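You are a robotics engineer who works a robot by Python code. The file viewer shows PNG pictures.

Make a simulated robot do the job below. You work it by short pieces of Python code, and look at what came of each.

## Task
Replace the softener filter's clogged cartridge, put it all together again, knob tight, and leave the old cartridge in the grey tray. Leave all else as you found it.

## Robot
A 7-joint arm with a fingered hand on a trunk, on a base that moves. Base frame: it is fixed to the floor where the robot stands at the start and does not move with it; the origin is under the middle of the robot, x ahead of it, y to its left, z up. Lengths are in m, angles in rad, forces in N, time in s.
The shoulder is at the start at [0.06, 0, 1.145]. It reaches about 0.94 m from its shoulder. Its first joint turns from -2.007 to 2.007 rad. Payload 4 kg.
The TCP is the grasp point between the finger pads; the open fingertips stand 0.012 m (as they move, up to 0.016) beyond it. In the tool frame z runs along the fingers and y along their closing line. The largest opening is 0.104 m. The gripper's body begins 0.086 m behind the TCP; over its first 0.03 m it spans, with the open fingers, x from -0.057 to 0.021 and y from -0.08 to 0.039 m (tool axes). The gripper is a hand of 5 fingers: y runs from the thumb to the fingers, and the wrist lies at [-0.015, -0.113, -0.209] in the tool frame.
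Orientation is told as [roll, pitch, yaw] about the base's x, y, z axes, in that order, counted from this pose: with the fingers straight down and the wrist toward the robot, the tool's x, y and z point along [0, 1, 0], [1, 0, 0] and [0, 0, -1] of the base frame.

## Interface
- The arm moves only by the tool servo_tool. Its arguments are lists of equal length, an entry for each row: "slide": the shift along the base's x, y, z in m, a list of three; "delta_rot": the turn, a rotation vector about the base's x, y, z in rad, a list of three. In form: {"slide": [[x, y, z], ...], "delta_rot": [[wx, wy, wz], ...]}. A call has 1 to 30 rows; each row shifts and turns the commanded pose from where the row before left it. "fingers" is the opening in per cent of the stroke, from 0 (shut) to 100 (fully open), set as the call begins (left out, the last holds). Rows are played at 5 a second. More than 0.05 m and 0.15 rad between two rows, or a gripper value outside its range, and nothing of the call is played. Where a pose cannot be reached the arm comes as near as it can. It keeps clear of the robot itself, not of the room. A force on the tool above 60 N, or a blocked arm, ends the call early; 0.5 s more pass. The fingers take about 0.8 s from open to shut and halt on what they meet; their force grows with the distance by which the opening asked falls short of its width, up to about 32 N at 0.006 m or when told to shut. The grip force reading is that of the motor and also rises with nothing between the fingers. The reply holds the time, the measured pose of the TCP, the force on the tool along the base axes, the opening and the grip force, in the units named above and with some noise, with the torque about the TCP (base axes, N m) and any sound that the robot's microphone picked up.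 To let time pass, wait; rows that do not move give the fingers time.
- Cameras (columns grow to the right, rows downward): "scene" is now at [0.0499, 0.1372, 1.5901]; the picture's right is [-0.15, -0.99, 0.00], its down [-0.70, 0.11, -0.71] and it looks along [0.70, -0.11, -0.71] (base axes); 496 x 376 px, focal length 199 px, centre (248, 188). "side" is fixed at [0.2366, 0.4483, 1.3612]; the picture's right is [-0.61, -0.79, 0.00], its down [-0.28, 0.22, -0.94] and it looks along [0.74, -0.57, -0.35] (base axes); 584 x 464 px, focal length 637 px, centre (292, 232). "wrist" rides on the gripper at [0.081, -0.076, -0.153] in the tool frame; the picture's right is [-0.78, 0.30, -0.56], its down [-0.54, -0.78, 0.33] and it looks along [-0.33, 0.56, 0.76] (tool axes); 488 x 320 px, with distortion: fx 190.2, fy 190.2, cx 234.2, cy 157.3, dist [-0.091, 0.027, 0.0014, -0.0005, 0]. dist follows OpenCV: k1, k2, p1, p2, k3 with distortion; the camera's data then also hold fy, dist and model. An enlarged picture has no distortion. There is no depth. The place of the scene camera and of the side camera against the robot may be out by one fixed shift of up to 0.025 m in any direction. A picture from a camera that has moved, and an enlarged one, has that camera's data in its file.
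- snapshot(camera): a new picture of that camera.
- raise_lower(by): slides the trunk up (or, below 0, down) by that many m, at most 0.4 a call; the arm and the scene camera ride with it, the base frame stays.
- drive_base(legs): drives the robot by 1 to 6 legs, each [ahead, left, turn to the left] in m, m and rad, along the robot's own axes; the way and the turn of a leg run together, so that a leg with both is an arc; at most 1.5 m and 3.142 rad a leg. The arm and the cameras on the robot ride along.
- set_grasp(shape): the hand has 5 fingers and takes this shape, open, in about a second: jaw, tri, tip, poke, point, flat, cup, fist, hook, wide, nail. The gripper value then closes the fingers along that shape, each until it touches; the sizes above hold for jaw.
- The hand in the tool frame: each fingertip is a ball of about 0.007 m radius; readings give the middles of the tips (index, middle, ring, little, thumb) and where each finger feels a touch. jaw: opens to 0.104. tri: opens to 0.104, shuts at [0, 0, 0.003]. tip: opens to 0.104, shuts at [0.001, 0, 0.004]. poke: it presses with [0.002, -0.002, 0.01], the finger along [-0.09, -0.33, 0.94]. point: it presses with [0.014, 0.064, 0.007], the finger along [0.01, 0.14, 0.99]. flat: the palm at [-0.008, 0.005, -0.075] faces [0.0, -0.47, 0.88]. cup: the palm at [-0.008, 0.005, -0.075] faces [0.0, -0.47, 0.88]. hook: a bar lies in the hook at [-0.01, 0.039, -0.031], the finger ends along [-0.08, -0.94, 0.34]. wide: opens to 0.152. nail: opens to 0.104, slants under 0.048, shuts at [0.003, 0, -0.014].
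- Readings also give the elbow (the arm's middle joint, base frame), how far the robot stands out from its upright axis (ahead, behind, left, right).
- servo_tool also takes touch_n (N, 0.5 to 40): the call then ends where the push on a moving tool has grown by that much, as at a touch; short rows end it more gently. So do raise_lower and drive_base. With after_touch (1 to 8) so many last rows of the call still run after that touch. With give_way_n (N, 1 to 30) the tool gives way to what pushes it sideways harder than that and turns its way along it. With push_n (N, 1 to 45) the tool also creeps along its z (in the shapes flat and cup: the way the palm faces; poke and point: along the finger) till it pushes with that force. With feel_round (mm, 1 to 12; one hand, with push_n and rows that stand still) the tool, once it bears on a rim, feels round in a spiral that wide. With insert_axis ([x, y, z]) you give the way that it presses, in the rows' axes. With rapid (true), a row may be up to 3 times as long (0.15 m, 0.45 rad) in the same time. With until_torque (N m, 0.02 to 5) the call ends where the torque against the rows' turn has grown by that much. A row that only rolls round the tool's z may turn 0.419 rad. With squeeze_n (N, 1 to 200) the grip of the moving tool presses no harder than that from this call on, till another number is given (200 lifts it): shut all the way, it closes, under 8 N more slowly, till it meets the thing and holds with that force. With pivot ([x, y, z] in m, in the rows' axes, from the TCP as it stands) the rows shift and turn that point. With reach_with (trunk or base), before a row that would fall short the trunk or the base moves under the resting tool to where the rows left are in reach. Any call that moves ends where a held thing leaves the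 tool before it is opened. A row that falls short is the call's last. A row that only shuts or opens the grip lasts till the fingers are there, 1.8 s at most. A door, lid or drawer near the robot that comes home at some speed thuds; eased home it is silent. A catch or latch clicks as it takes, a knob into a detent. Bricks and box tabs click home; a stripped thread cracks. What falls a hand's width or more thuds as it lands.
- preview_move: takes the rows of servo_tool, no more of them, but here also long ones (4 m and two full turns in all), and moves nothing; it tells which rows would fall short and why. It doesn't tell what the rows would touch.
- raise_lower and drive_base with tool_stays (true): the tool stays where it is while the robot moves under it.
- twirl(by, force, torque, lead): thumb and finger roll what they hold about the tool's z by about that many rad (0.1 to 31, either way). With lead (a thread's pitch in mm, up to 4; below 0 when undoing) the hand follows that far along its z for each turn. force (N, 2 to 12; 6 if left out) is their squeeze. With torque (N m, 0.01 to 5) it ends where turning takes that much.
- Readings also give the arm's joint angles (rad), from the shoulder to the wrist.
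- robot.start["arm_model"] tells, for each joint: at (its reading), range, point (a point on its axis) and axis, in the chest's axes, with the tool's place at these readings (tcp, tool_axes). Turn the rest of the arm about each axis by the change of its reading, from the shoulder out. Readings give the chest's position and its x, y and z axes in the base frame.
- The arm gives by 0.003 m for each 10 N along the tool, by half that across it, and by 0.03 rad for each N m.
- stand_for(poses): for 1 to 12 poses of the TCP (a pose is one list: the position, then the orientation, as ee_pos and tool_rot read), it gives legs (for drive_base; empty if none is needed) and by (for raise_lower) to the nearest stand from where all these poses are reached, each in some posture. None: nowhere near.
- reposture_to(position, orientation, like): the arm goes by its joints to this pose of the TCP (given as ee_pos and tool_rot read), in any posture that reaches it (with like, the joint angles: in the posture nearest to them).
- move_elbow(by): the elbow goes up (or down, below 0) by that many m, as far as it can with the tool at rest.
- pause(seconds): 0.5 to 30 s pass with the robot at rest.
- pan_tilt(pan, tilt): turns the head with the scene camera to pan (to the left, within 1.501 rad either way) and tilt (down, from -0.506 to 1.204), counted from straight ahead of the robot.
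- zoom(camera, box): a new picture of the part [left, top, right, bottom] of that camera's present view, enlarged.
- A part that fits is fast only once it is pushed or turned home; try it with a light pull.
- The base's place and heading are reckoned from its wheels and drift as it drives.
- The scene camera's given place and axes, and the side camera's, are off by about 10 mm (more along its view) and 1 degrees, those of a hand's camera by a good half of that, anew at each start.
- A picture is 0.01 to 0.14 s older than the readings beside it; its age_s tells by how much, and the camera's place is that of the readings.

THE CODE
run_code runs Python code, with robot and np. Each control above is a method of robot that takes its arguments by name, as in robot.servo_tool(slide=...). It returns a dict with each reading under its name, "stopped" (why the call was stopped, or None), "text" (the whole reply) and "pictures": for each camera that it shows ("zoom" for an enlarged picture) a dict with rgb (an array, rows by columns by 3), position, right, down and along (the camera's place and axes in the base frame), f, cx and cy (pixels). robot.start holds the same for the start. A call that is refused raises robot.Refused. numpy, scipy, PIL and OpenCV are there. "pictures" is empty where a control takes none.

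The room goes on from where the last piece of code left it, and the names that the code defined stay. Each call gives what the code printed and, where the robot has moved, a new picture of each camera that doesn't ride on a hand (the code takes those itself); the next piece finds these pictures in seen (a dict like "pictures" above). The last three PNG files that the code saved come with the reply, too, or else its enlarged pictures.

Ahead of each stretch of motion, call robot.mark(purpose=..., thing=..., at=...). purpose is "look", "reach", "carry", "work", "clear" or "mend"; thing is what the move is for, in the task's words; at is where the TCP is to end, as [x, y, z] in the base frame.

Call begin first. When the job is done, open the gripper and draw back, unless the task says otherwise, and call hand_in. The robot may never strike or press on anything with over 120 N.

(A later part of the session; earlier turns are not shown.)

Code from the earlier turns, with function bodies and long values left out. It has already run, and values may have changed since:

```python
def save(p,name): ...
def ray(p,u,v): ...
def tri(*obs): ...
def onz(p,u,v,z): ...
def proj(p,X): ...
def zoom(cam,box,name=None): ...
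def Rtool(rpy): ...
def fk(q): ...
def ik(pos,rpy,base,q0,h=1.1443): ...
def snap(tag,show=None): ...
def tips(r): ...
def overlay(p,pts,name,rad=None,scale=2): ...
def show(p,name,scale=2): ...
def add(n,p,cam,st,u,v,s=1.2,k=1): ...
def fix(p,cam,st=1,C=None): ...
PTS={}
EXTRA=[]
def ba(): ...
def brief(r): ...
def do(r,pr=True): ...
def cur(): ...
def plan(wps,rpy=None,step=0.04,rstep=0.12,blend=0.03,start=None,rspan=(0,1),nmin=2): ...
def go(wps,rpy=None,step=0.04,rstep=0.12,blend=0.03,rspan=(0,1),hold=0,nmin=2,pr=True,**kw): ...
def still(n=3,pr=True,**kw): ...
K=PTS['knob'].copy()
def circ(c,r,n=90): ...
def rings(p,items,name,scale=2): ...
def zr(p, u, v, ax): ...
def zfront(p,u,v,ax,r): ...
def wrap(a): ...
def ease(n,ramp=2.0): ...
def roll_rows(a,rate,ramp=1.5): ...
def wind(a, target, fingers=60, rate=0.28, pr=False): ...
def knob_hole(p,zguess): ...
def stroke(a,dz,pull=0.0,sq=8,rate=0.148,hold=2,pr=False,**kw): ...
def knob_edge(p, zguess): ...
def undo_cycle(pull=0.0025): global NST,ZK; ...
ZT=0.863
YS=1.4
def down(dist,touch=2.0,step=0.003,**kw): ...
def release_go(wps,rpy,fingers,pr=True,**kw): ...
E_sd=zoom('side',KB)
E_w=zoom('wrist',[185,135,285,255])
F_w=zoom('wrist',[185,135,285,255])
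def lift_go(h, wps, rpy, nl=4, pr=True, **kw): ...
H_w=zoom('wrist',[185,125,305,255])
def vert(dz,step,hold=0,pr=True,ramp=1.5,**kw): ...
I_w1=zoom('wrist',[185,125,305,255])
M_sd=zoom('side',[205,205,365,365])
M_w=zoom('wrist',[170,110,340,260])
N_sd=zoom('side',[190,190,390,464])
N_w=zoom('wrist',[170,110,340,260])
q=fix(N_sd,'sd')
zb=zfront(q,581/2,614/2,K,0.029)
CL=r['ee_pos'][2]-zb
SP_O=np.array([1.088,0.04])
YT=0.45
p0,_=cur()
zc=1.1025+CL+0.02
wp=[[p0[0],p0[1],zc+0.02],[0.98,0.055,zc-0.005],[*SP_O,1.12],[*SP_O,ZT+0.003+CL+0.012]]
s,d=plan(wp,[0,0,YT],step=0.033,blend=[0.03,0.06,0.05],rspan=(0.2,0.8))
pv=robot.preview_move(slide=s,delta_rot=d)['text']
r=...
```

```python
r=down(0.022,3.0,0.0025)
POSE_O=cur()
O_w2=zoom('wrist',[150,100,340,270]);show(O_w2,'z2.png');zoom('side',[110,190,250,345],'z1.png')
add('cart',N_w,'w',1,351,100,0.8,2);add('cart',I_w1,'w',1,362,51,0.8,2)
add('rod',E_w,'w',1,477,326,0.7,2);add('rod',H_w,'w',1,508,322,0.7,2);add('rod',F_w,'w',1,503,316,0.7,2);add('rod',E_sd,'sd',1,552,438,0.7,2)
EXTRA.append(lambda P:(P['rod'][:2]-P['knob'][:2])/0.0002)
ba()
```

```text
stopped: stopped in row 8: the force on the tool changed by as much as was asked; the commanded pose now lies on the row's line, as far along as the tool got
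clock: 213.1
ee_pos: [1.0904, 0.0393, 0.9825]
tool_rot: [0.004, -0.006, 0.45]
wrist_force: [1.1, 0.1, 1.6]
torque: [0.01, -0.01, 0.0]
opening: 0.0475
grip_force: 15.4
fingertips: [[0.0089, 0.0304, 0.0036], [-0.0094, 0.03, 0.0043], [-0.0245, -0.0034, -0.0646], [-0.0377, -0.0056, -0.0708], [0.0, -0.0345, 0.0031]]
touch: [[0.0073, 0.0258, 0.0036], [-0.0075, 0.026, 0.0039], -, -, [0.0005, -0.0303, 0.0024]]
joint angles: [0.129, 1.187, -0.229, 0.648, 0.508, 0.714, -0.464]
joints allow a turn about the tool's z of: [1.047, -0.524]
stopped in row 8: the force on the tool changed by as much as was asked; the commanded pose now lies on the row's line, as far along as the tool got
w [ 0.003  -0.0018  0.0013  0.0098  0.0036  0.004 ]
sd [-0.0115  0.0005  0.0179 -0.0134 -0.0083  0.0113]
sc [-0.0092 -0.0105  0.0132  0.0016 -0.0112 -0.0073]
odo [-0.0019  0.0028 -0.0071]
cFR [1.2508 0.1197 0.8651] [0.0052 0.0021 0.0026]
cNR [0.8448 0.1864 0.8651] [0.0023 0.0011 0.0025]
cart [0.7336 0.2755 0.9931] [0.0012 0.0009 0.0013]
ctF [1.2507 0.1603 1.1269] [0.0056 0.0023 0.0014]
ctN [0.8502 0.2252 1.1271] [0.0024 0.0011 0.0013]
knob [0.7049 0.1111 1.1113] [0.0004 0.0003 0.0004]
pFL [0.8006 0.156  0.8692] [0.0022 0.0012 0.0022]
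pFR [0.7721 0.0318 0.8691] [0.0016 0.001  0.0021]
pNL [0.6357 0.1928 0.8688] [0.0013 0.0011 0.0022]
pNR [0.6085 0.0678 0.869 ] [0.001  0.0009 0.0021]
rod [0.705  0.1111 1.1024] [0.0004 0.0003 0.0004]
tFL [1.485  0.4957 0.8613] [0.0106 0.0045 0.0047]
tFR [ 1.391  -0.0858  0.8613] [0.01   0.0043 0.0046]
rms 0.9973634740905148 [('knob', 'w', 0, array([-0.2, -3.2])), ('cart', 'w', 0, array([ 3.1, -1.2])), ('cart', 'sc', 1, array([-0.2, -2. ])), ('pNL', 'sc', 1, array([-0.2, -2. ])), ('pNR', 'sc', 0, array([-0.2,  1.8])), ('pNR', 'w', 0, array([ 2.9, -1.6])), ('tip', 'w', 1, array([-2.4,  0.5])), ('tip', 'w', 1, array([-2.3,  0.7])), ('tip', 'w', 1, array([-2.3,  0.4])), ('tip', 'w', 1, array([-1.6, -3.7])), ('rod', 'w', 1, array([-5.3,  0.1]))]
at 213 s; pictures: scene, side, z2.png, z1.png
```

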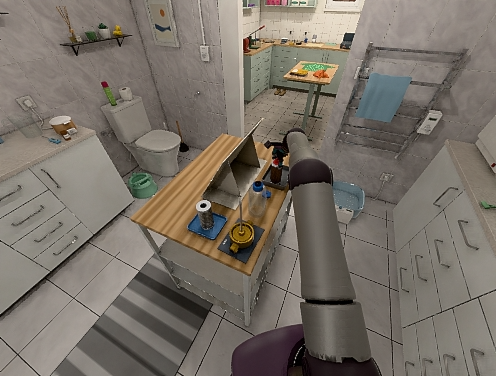

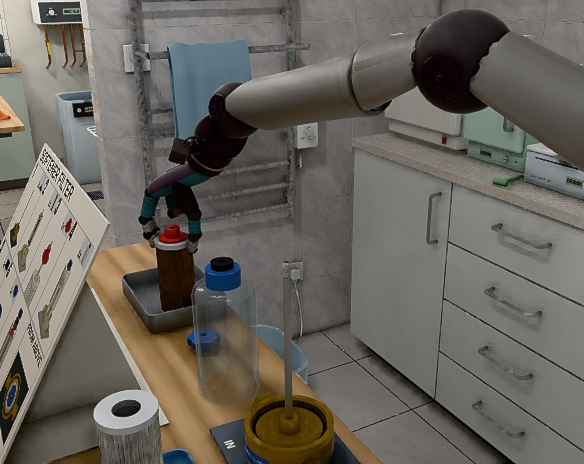

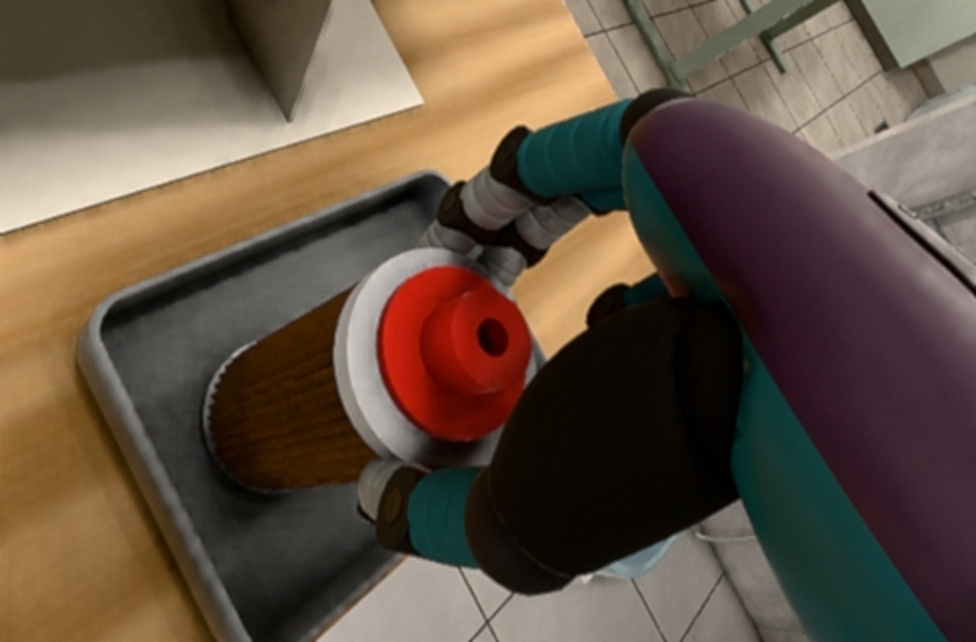

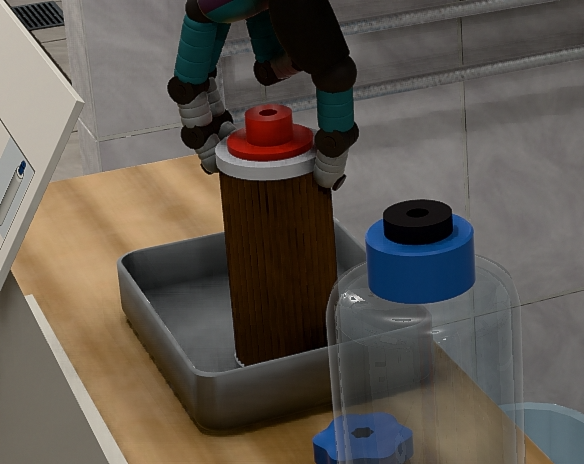

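```python
NC=PTS['cart'].copy();YN=0.55
robot.mark(purpose='reach',thing='new cartridge',at=[NC[0],NC[1],0.9845])
p0,_=cur()
wp=[[p0[0],p0[1],1.09],[0.80,0.105,1.175],[NC[0],NC[1],1.14],[NC[0],NC[1],1.01]]
s,d=plan(wp,[0,0,YN],step=0.04,blend=[0.05,0.07,0.05])
pv=robot.preview_move(slide=s,delta_rot=d)['text'];print(len(s),pv)
print((p0+np.cumsum(s,0)).round(3))
if pv.startswith('every row is in reach'):
    r=release_go(wp,[0,0,YN],74,step=0.04,blend=[0.05,0.07,0.05])
    P_w=zoom('wrist',[150,110,310,270]);rings(fix(P_w,'w'),[(NC,0.029),(NC,0.0125)],'z1.png')
    P_sd=zoom('side',[50,320,210,464]);overlay(fix(P_sd,'sd'),list(tips(r)[[0,1,4]])+[NC],'z2.png',0.007)
    O_sd=zoom('side',[135,205,215,285],'z3.png')
```

```text
20 every row is in reach
fingertips at the last pose, as now bent (base frame): [[0.753, 0.298, 1.007], [0.763, 0.283, 1.007], [0.742, 0.252, 1.076], [0.747, 0.241, 1.082], [0.703, 0.257, 1.008]]
[[1.09  0.039 0.992]
 [1.09  0.039 1.021]
 [1.088 0.04  1.059]
 [1.069 0.044 1.091]
 [1.035 0.052 1.106]
 [0.998 0.06  1.117]
 [0.962 0.068 1.127]
 [0.926 0.076 1.138]
 [0.89  0.085 1.149]
 [0.854 0.093 1.159]
 [0.82  0.11  1.166]
 [0.793 0.136 1.167]
 [0.775 0.17  1.162]
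 [0.761 0.205 1.155]
 [0.747 0.24  1.147]
 [0.737 0.268 1.124]
 [0.734 0.276 1.087]
 [0.734 0.276 1.048]
 [0.734 0.276 1.02 ]
 [0.734 0.276 1.01 ]]
stopped: None
clock: 218.4
ee_pos: [0.7309, 0.2751, 1.012]
tool_rot: [-0.005, -0.002, 0.552]
wrist_force: [-0.8, 0.3, 0.0]
torque: [-0.01, 0.01, 0.0]
opening: 0.0791
grip_force: 0.1
fingertips: [[0.0076, 0.0459, 0.0039], [-0.0087, 0.0458, 0.0034], [-0.0251, -0.007, -0.056], [-0.0365, -0.008, -0.0616], [0.0, -0.046, 0.0027]]
joint angles: [-0.759, 0.634, -0.387, 1.632, 0.003, 0.298, 0.37]
joints allow a turn about the tool's z of: [2.094, -2.618]
at 218 s; pictures: scene, side, z1.png, z2.png, z3.png
```

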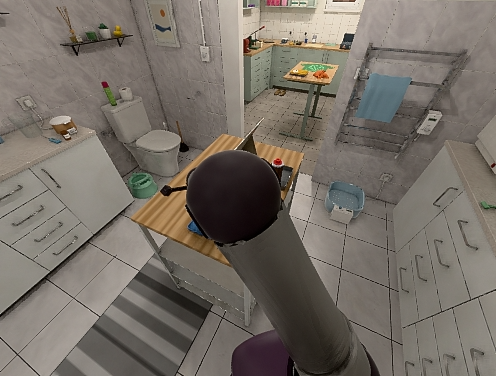

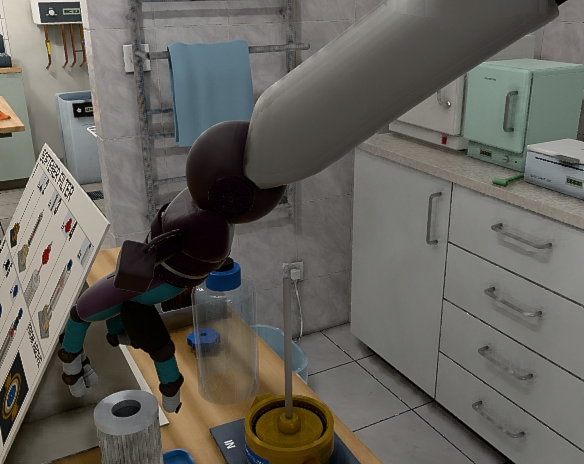

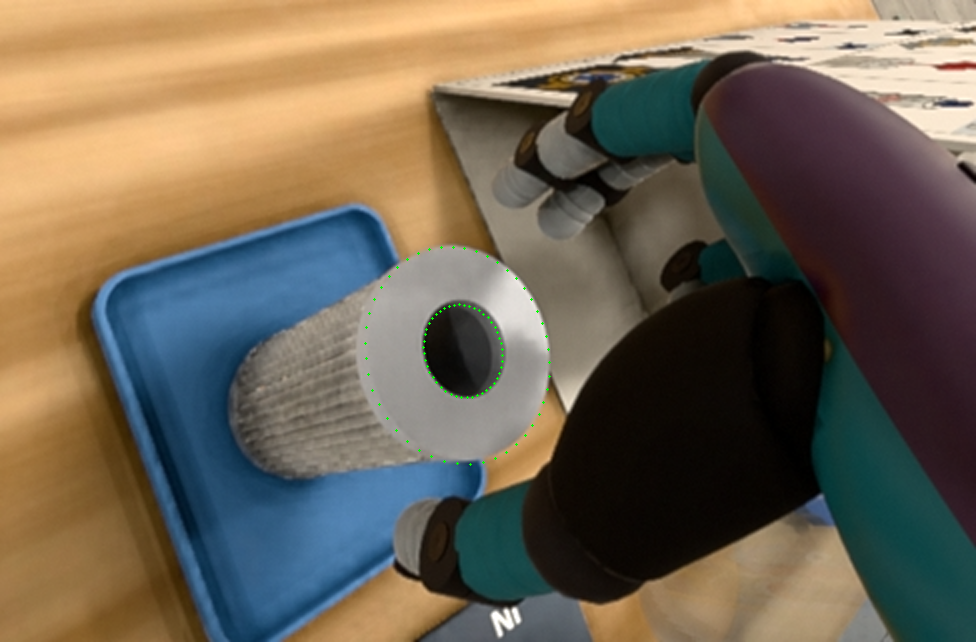

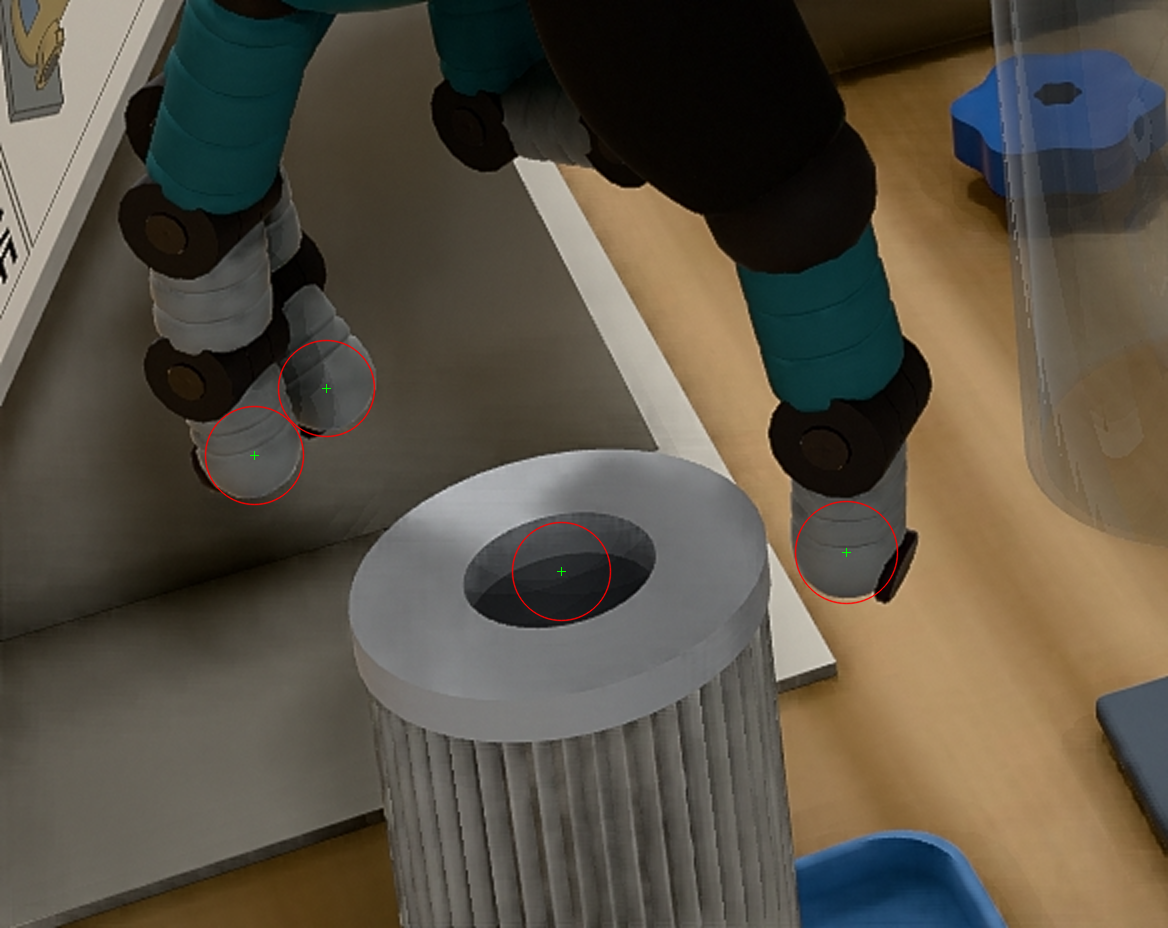

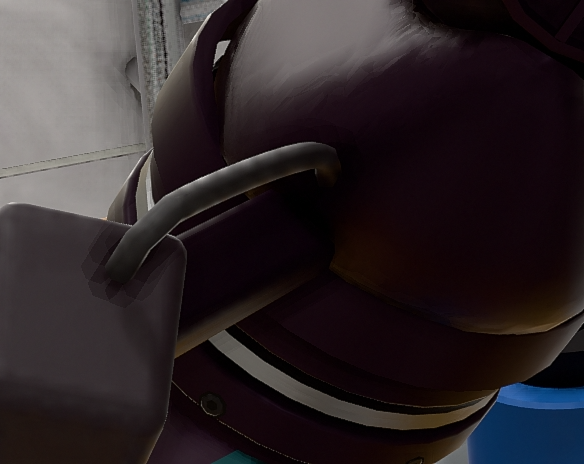

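```python
def nudge(dp,step=0.008,drot=None,hold=0,pr=True,**kw):
    dp=np.array(dp,float);L=max(np.linalg.norm(dp),1e-6);w=roll_rows(L,step)/L
    dr=np.zeros(3) if drot is None else np.array(drot,float)
    return do(robot.servo_tool(slide=[(dp*x).tolist() for x in w]+[[0,0,0]]*hold,delta_rot=[(dr*x).tolist() for x in w]+[[0,0,0]]*hold,**kw),pr)
p0,_=cur()
tgt=np.array([NC[0],NC[1]+0.0004,0.9845])
r=nudge((tgt-p0)*[0.6,0.6,1]+[0,0,0.0008],step=0.012,drot=[0.003,0.001,0],pr=False);print(r['ee_pos'],r['tool_rot'])
r=still(3,fingers=0,squeeze_n=15)
POSE_N0=cur()
Q_w=zoom('wrist',[150,110,310,270]);show(Q_w,'z1.png')
```

```text
[0.7333, 0.2773, 0.9845] [-0.005, -0.002, 0.552]
stopped: None
clock: 221.8
ee_pos: [0.7331, 0.2774, 0.9841]
tool_rot: [-0.005, -0.002, 0.552]
wrist_force: [-0.2, 0.4, -0.6]
mean force: [0.18, -0.02, 0.09]
torque: [0.0, -0.01, 0.0]
opening: 0.0499
grip_force: 14.3
fingertips: [[0.0091, 0.0308, 0.0038], [-0.009, 0.0312, 0.0033], [-0.025, -0.0071, -0.0587], [-0.0359, -0.0079, -0.0651], [0.0001, -0.035, 0.0021]]
touch: [[0.0077, 0.0258, 0.0036], [-0.0072, 0.0271, 0.0043], -, -, [0.0001, -0.0306, 0.0031]]
joint angles: [-0.747, 0.686, -0.375, 1.639, 0.012, 0.239, 0.374]
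joints allow a turn about the tool's z of: [2.269, -2.618]
at 222 s; pictures: scene, side, z1.png
```

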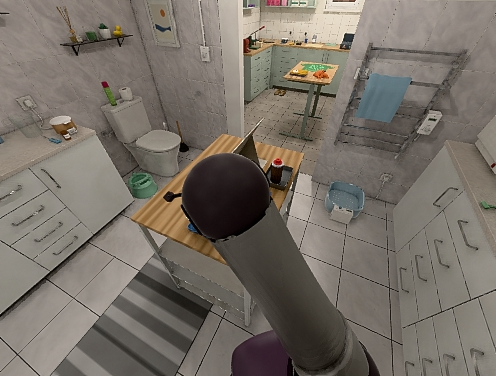

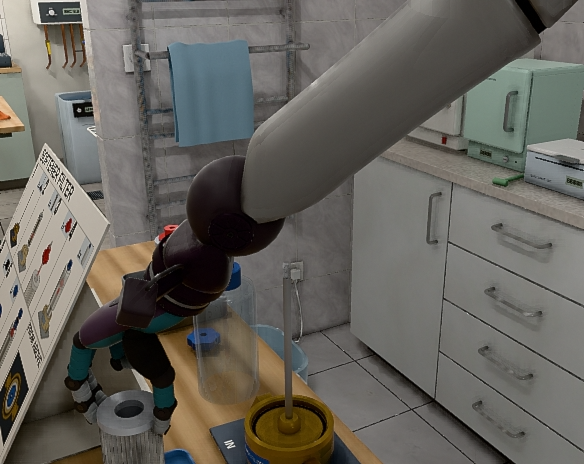

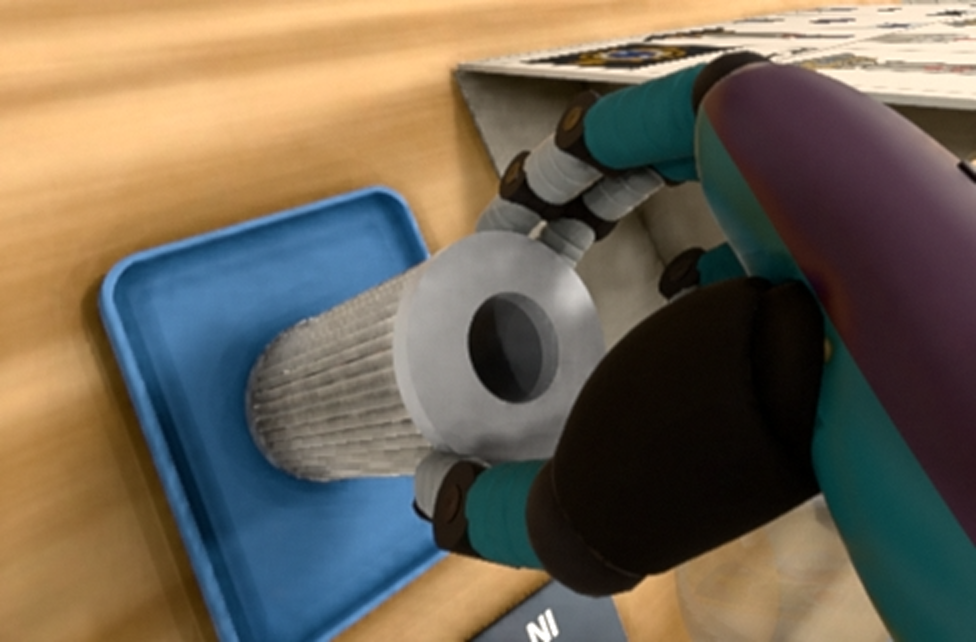

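```python
ROD=PTS['rod'].copy()
robot.mark(purpose='carry',thing='new cartridge',at=[ROD[0],ROD[1],1.025])
p0,_=cur()
wp=[[p0[0],p0[1],1.255],[ROD[0]+0.0003,ROD[1]+0.0015,1.262],[ROD[0]+0.0003,ROD[1]+0.0015,1.232]]
s,d=plan(wp,[0,0,YS],step=0.03,blend=[0.07,0.025],rspan=(0.3,0.92))
pv=robot.preview_move(slide=s,delta_rot=d)['text'];print(len(s),pv)
print((p0+np.cumsum(s,0)).round(3))
if pv.startswith('every row is in reach'):
    r=do(robot.servo_tool(slide=s,delta_rot=d))
    c=np.array(r['ee_pos'])
    items=[([ROD[0],ROD[1],c[2]+0.009],0.029),([ROD[0],ROD[1],c[2]-CL],0.029),(ROD,0.003)]
    U_sd=zoom('side',[200,90,380,300]);rings(fix(U_sd,'sd'),items,'z1.png')
    U_w=zoom('wrist',[150,110,310,270]);rings(fix(U_w,'w'),items,'z2.png')
    U_sc=zoom('scene',[205,150,275,225]);rings(fix(U_sc,'sc'),items,'z3.png')
```

```text
17 every row is in reach
fingertips at the last pose, as now bent (base frame): [[0.703, 0.142, 1.228], [0.721, 0.14, 1.229], [0.73, 0.1, 1.291], [0.741, 0.097, 1.297], [0.7, 0.076, 1.229]]
[[0.733 0.277 0.991]
 [0.733 0.277 1.013]
 [0.733 0.277 1.042]
 [0.733 0.277 1.071]
 [0.733 0.277 1.1  ]
 [0.733 0.277 1.128]
 [0.733 0.277 1.157]
 [0.733 0.277 1.186]
 [0.732 0.273 1.215]
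 [0.73  0.259 1.239]
 [0.726 0.235 1.253]
 [0.721 0.207 1.258]
 [0.716 0.178 1.259]
 [0.712 0.15  1.26 ]
 [0.707 0.122 1.258]
 [0.705 0.113 1.239]
 [0.705 0.113 1.232]]
stopped: None
clock: 225.9
ee_pos: [0.7077, 0.11, 1.2322]
tool_rot: [0.006, 0.006, 1.401]
wrist_force: [-0.5, 0.1, -0.8]
torque: [0.02, 0.0, -0.01]
opening: 0.0483
grip_force: 14.9
fingertips: [[0.0091, 0.0308, 0.0038], [-0.0089, 0.03, 0.0041], [-0.0253, -0.0041, -0.0658], [-0.0377, -0.0068, -0.0715], [0.0001, -0.035, 0.0021]]
touch: [[0.0097, 0.0255, 0.004], [-0.0063, 0.0267, 0.0039], -, -, [0.0001, -0.0304, 0.0031]]
joint angles: [-0.075, 0.14, -0.073, 1.581, 0.606, 1.112, -1.168]
joints allow a turn about the tool's z of: [2.967, -1.396]
at 226 s; pictures: scene, side, z1.png, z2.png, z3.png
```

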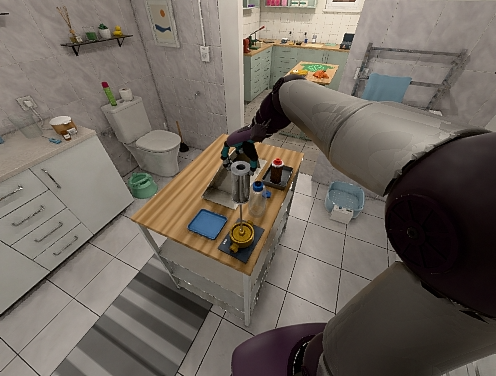

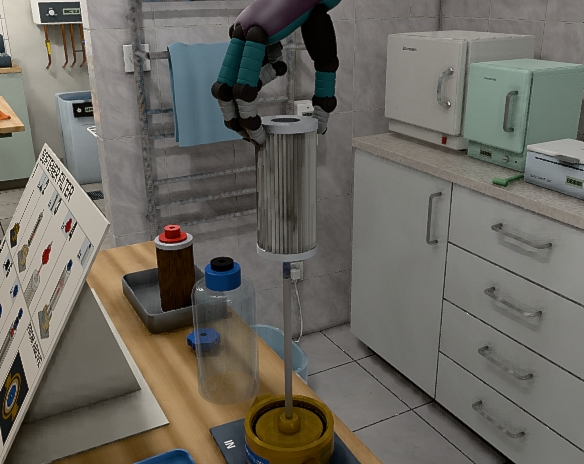

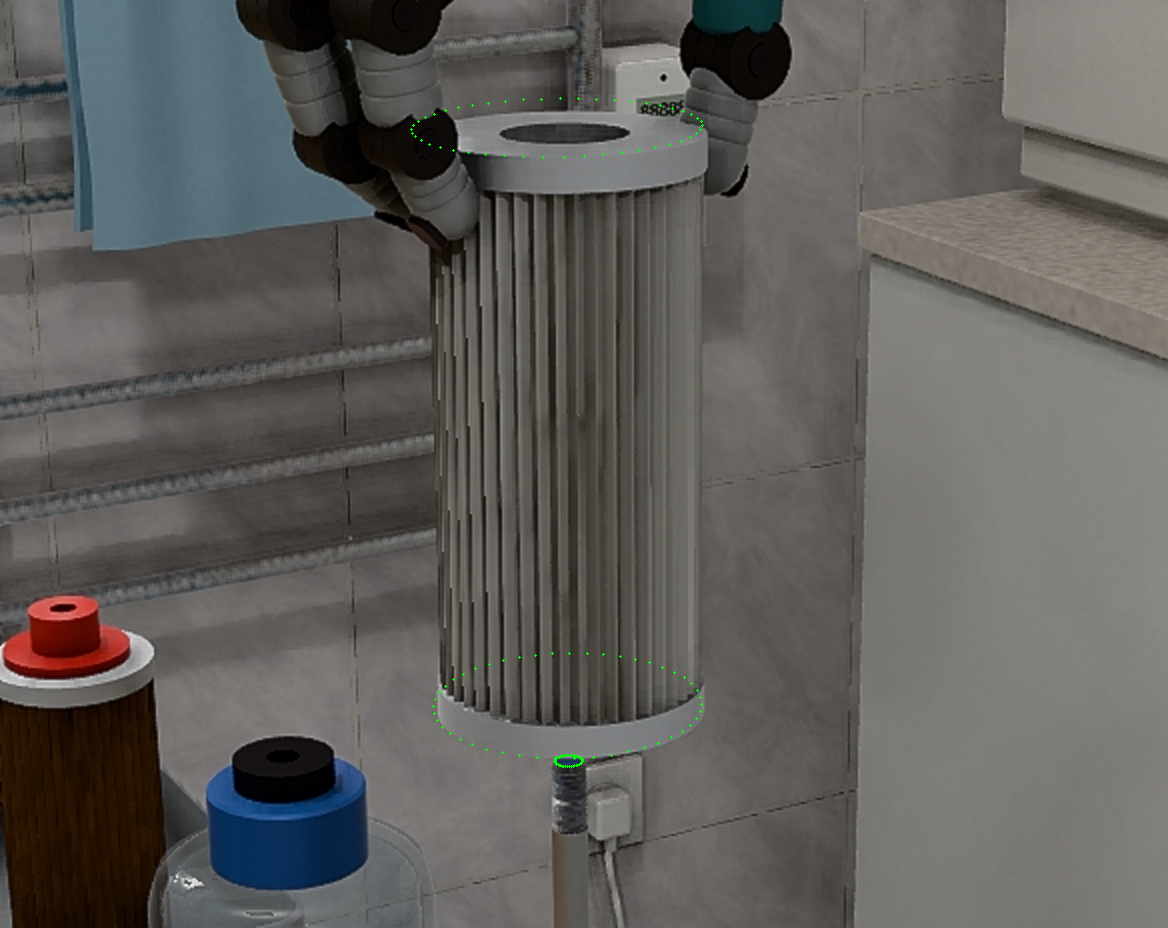

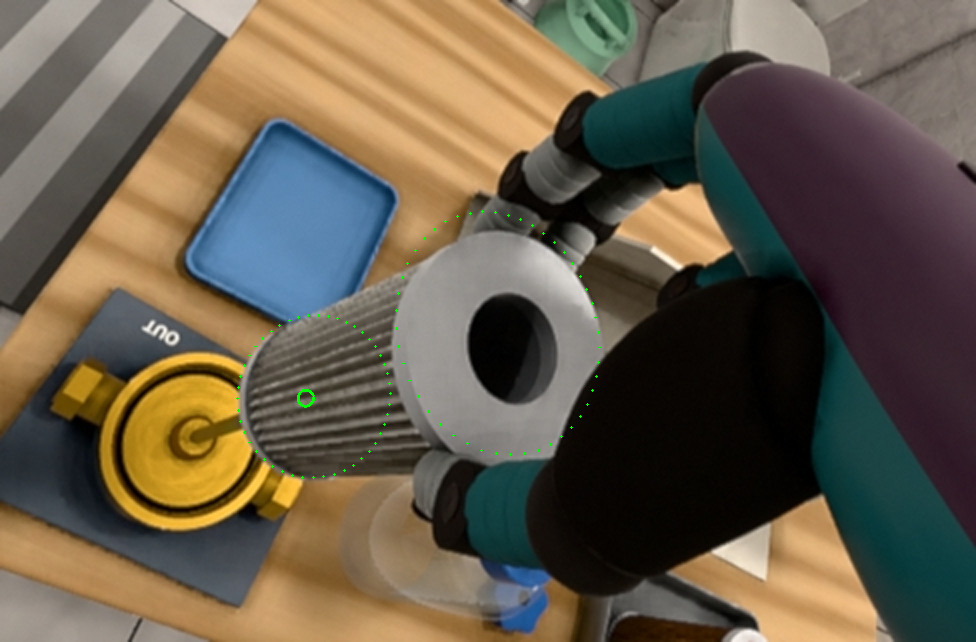

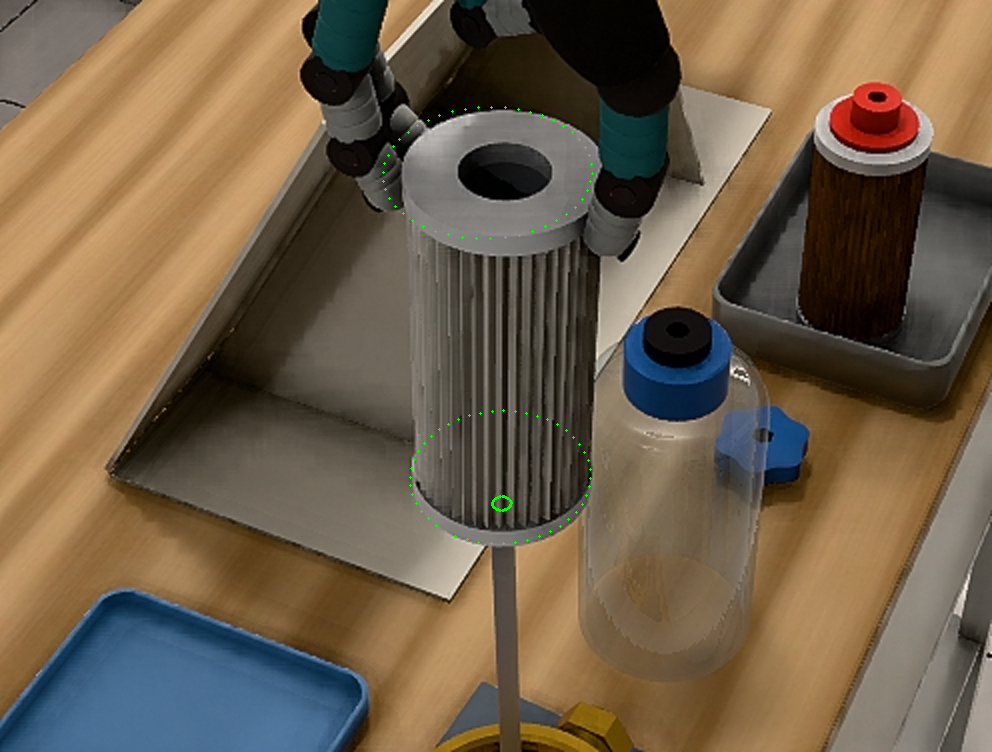

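```python
p0,_=cur()
r=nudge([-0.0021,0.0033,1.045-p0[2]],step=0.022,drot=[-0.022,-0.018,0])
c=np.array(r['ee_pos'])
items=[([ROD[0],ROD[1],c[2]+0.009],0.029),([ROD[0],ROD[1],c[2]-CL],0.029),(ROD,0.003)]
V_sd=zoom('side',[215,285,365,455]);rings(fix(V_sd,'sd'),items,'z1.png')
V_w=zoom('wrist',[150,110,310,270]);rings(fix(V_w,'w'),items,'z2.png')
V_sc=zoom('scene',[215,195,270,255]);rings(fix(V_sc,'sc'),items,'z3.png')
```

```text
stopped: None
clock: 228.6
ee_pos: [0.7042, 0.1141, 1.0445]
tool_rot: [-0.019, 0.022, 1.397]
wrist_force: [-0.1, 0.0, -1.3]
torque: [0.01, -0.02, 0.04]
opening: 0.0484
grip_force: 15.2
fingertips: [[0.0091, 0.0308, 0.0038], [-0.0089, 0.03, 0.0041], [-0.0253, -0.0041, -0.0658], [-0.0377, -0.0068, -0.0715], [0.0001, -0.035, 0.0021]]
touch: [[0.0083, 0.0251, 0.0035], [-0.007, 0.026, 0.0033], -, -, [0.0009, -0.0305, 0.0029]]
joint angles: [-0.073, 0.346, -0.042, 1.904, 0.869, 0.677, -1.592]
joints allow a turn about the tool's z of: [0.698, -2.793]
at 229 s; pictures: scene, side, z1.png, z2.png, z3.png
```

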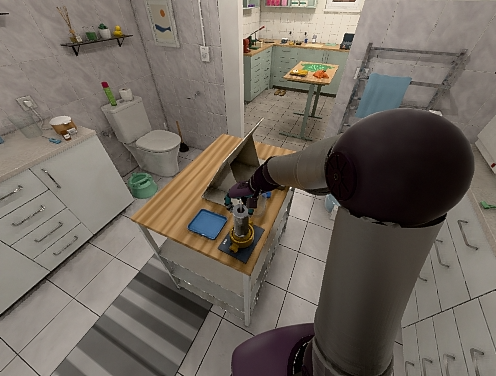

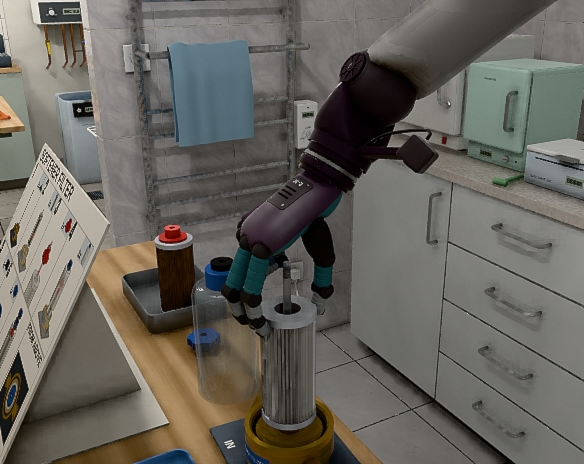

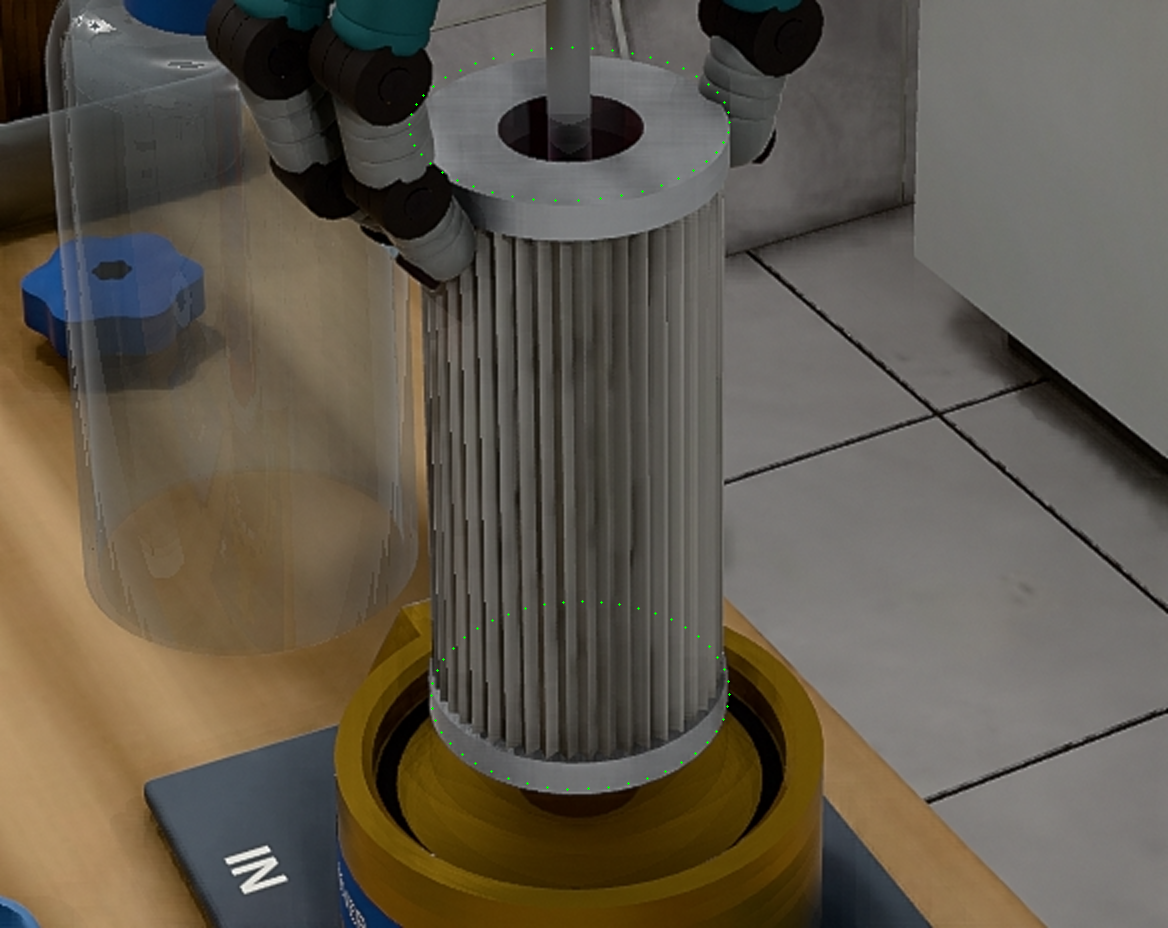

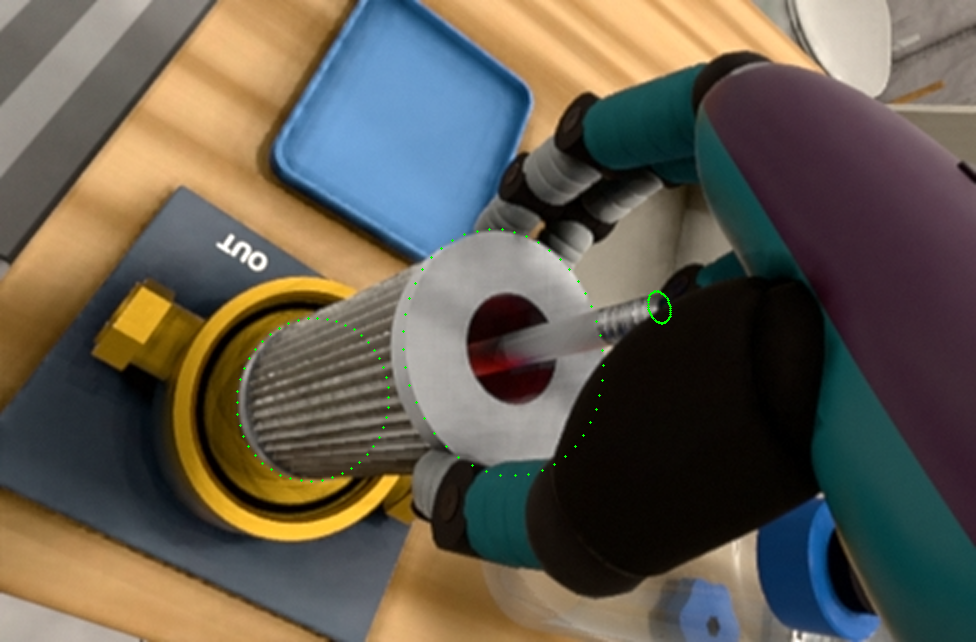

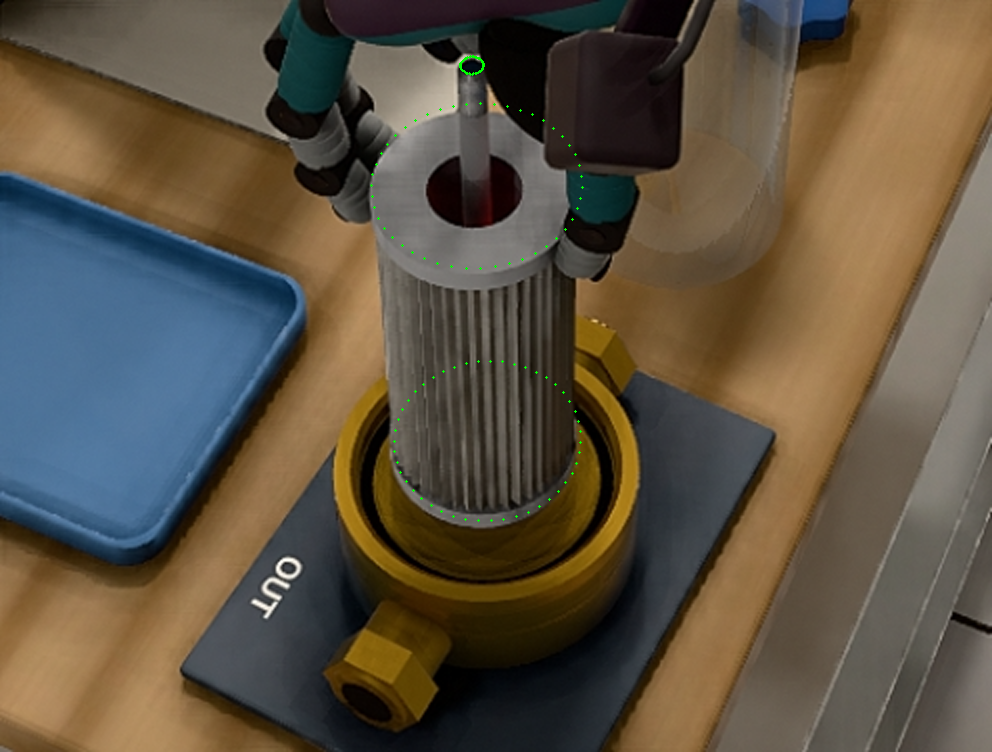

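```python
r=down(0.026,4.0,0.003)
c=np.array(r['ee_pos'])
items=[([ROD[0],ROD[1],1.033],0.029),([ROD[0],ROD[1],0.908],0.029)]
V_sd=zoom('side',[215,285,365,455]);rings(fix(V_sd,'sd'),items,'z1.png')
```

```text
stopped: stopped in row 9: the force on the tool changed by as much as was asked; the commanded pose now lies on the row's line, as far along as the tool got
clock: 231.1
ee_pos: [0.7041, 0.1147, 1.026]
tool_rot: [-0.019, 0.022, 1.397]
wrist_force: [0.3, -0.1, 0.9]
torque: [0.01, 0.01, 0.01]
opening: 0.0484
grip_force: 14.9
fingertips: [[0.0085, 0.0293, 0.0041], [-0.0089, 0.03, 0.0041], [-0.0253, -0.0041, -0.0658], [-0.0377, -0.0068, -0.0715], [0.0012, -0.0353, 0.0027]]
touch: [[0.0073, 0.0262, 0.0041], [-0.007, 0.0257, 0.0037], -, -, [0.0018, -0.0305, 0.0035]]
joint angles: [-0.052, 0.386, -0.017, 1.918, 0.913, 0.639, -1.655]
joints allow a turn about the tool's z of: [4.189, -2.967]
stopped in row 9: the force on the tool changed by as much as was asked; the commanded pose now lies on the row's line, as far along as the tool got
at 231 s; pictures: scene, side, z1.png
```

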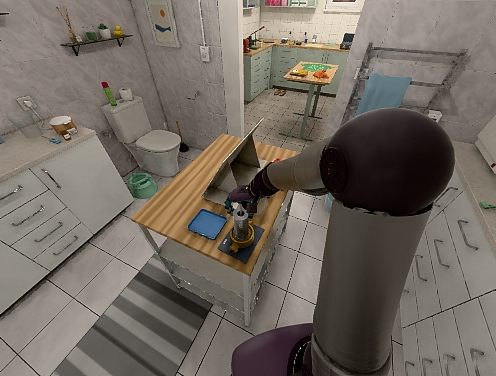

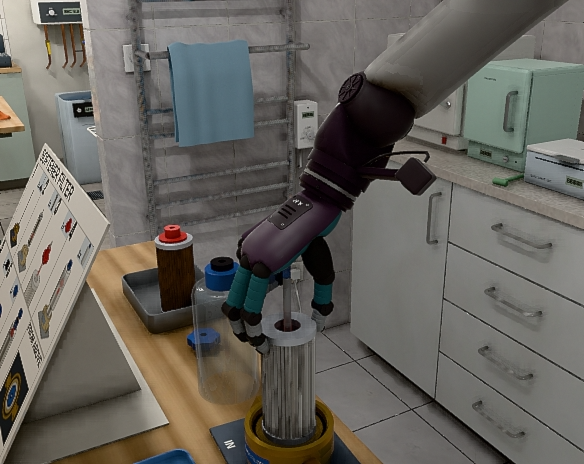

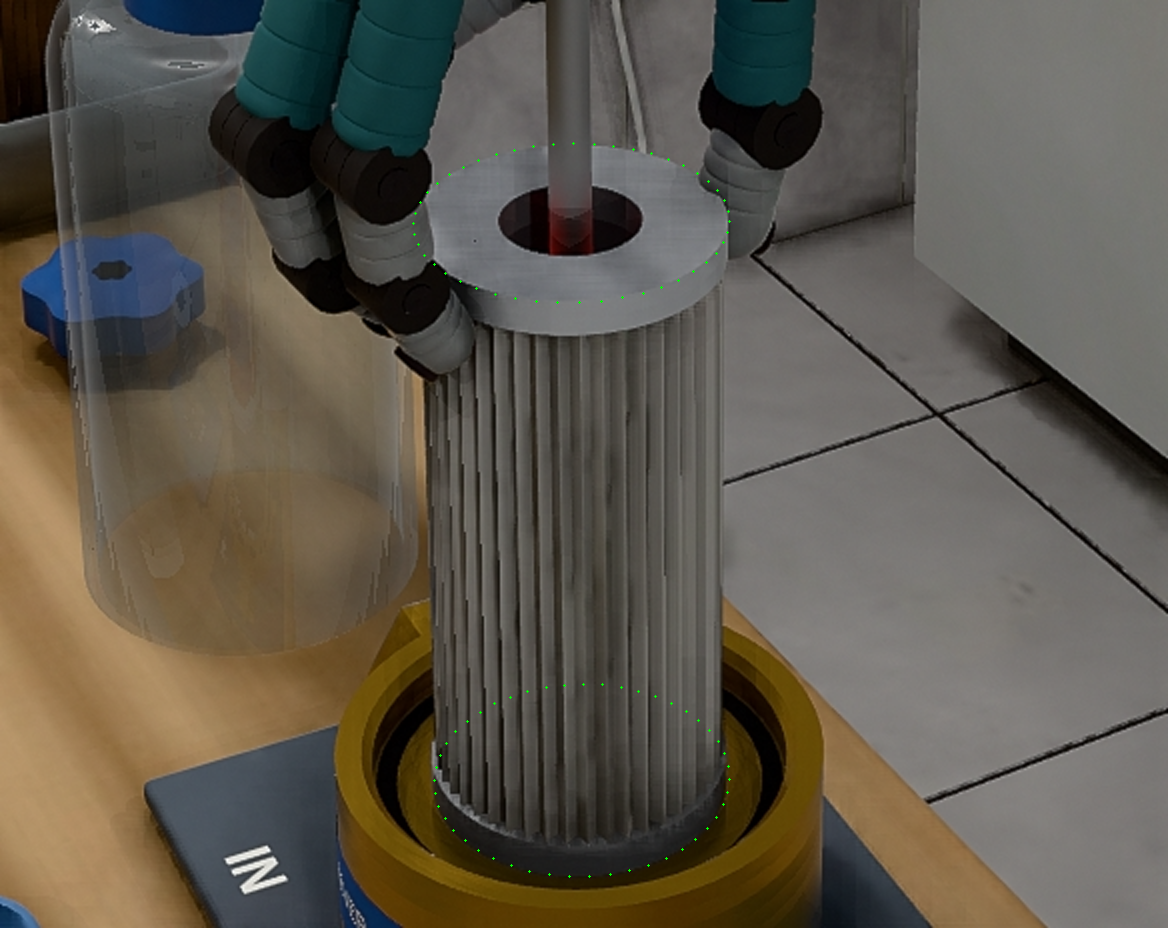

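```python
c1,e=tri((fix(U_sd,'sd'),63.5/2,607.5/2),(fix(U_sc,'sc'),877/2,97/2),(fix(O_w2,'w'),492/2,337/2));print('cap top',c1,e)
print(onz(fix(O_w2,'w'),492/2,337/2,1.011))
CAP=np.array([1.0888,0.0392,1.011])
robot.mark(purpose='reach',thing='red cap',at=[CAP[0],CAP[1],1.007])
p0,_=cur()
wp=[[p0[0],p0[1],1.155],[1.0,0.055,1.12],[CAP[0],CAP[1],1.075],[CAP[0],CAP[1],1.028]]
s,d=plan(wp,[0,0,YT],step=0.04,blend=[0.035,0.05,0.03],rspan=(0.2,0.85))
pv=robot.preview_move(slide=s,delta_rot=d)['text'];print(len(s),pv)
print((p0+np.cumsum(s,0)).round(3))
if pv.startswith('every row is in reach'):
    r=release_go(wp,[0,0,YT],68,step=0.04,blend=[0.035,0.05,0.03],rspan=(0.2,0.85))
    items=[(CAP,0.012),(CAP,0.005),(CAP-[0,0,0.016],0.022)]
    X_w=zoom('wrist',[170,115,290,255]);rings(fix(X_w,'w'),items,'z1.png')
    X_sd=zoom('side',[125,175,215,265]);overlay(fix(X_sd,'sd'),list(tips(r)[[0,1,4]])+[CAP],'z2.png',0.007)
    X_sd2=zoom('side',[215,250,365,464],'z3.png')
```

```text
cap top [1.0875 0.0407 1.0076] [0.0003, 0.0025, 0.0027]
[1.0871 0.0393 1.011 ]
16 every row is in reach
fingertips at the last pose, as now bent (base frame): [[1.113, 0.059, 1.023], [1.121, 0.044, 1.023], [1.097, 0.015, 1.093], [1.1, 0.003, 1.098], [1.058, 0.025, 1.024]]
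[[0.704 0.115 1.036]
 [0.704 0.115 1.066]
 [0.704 0.115 1.106]
 [0.711 0.113 1.144]
 [0.749 0.106 1.15 ]
 [0.787 0.098 1.145]
 [0.826 0.09  1.141]
 [0.865 0.082 1.136]
 [0.904 0.074 1.131]
 [0.943 0.067 1.127]
 [0.981 0.059 1.12 ]
 [1.019 0.052 1.109]
 [1.055 0.045 1.092]
 [1.084 0.04  1.067]
 [1.089 0.039 1.038]
 [1.089 0.039 1.028]]
stopped: None
clock: 236.2
ee_pos: [1.0916, 0.0377, 1.0288]
tool_rot: [-0.004, -0.001, 0.455]
wrist_force: [0.5, 0.4, 0.1]
torque: [-0.01, 0.01, -0.01]
opening: 0.0718
grip_force: 0.0
fingertips: [[0.0076, 0.0438, 0.0035], [-0.0094, 0.0421, 0.0028], [-0.0251, -0.0076, -0.0556], [-0.0361, -0.0083, -0.0618], [-0.0003, -0.0443, 0.0027]]
joint angles: [0.091, 1.164, -0.384, 0.581, 0.628, 0.829, -0.464]
joints allow a turn about the tool's z of: [1.047, -0.349]
at 236 s; pictures: scene, side, z1.png, z2.png, z3.png
```

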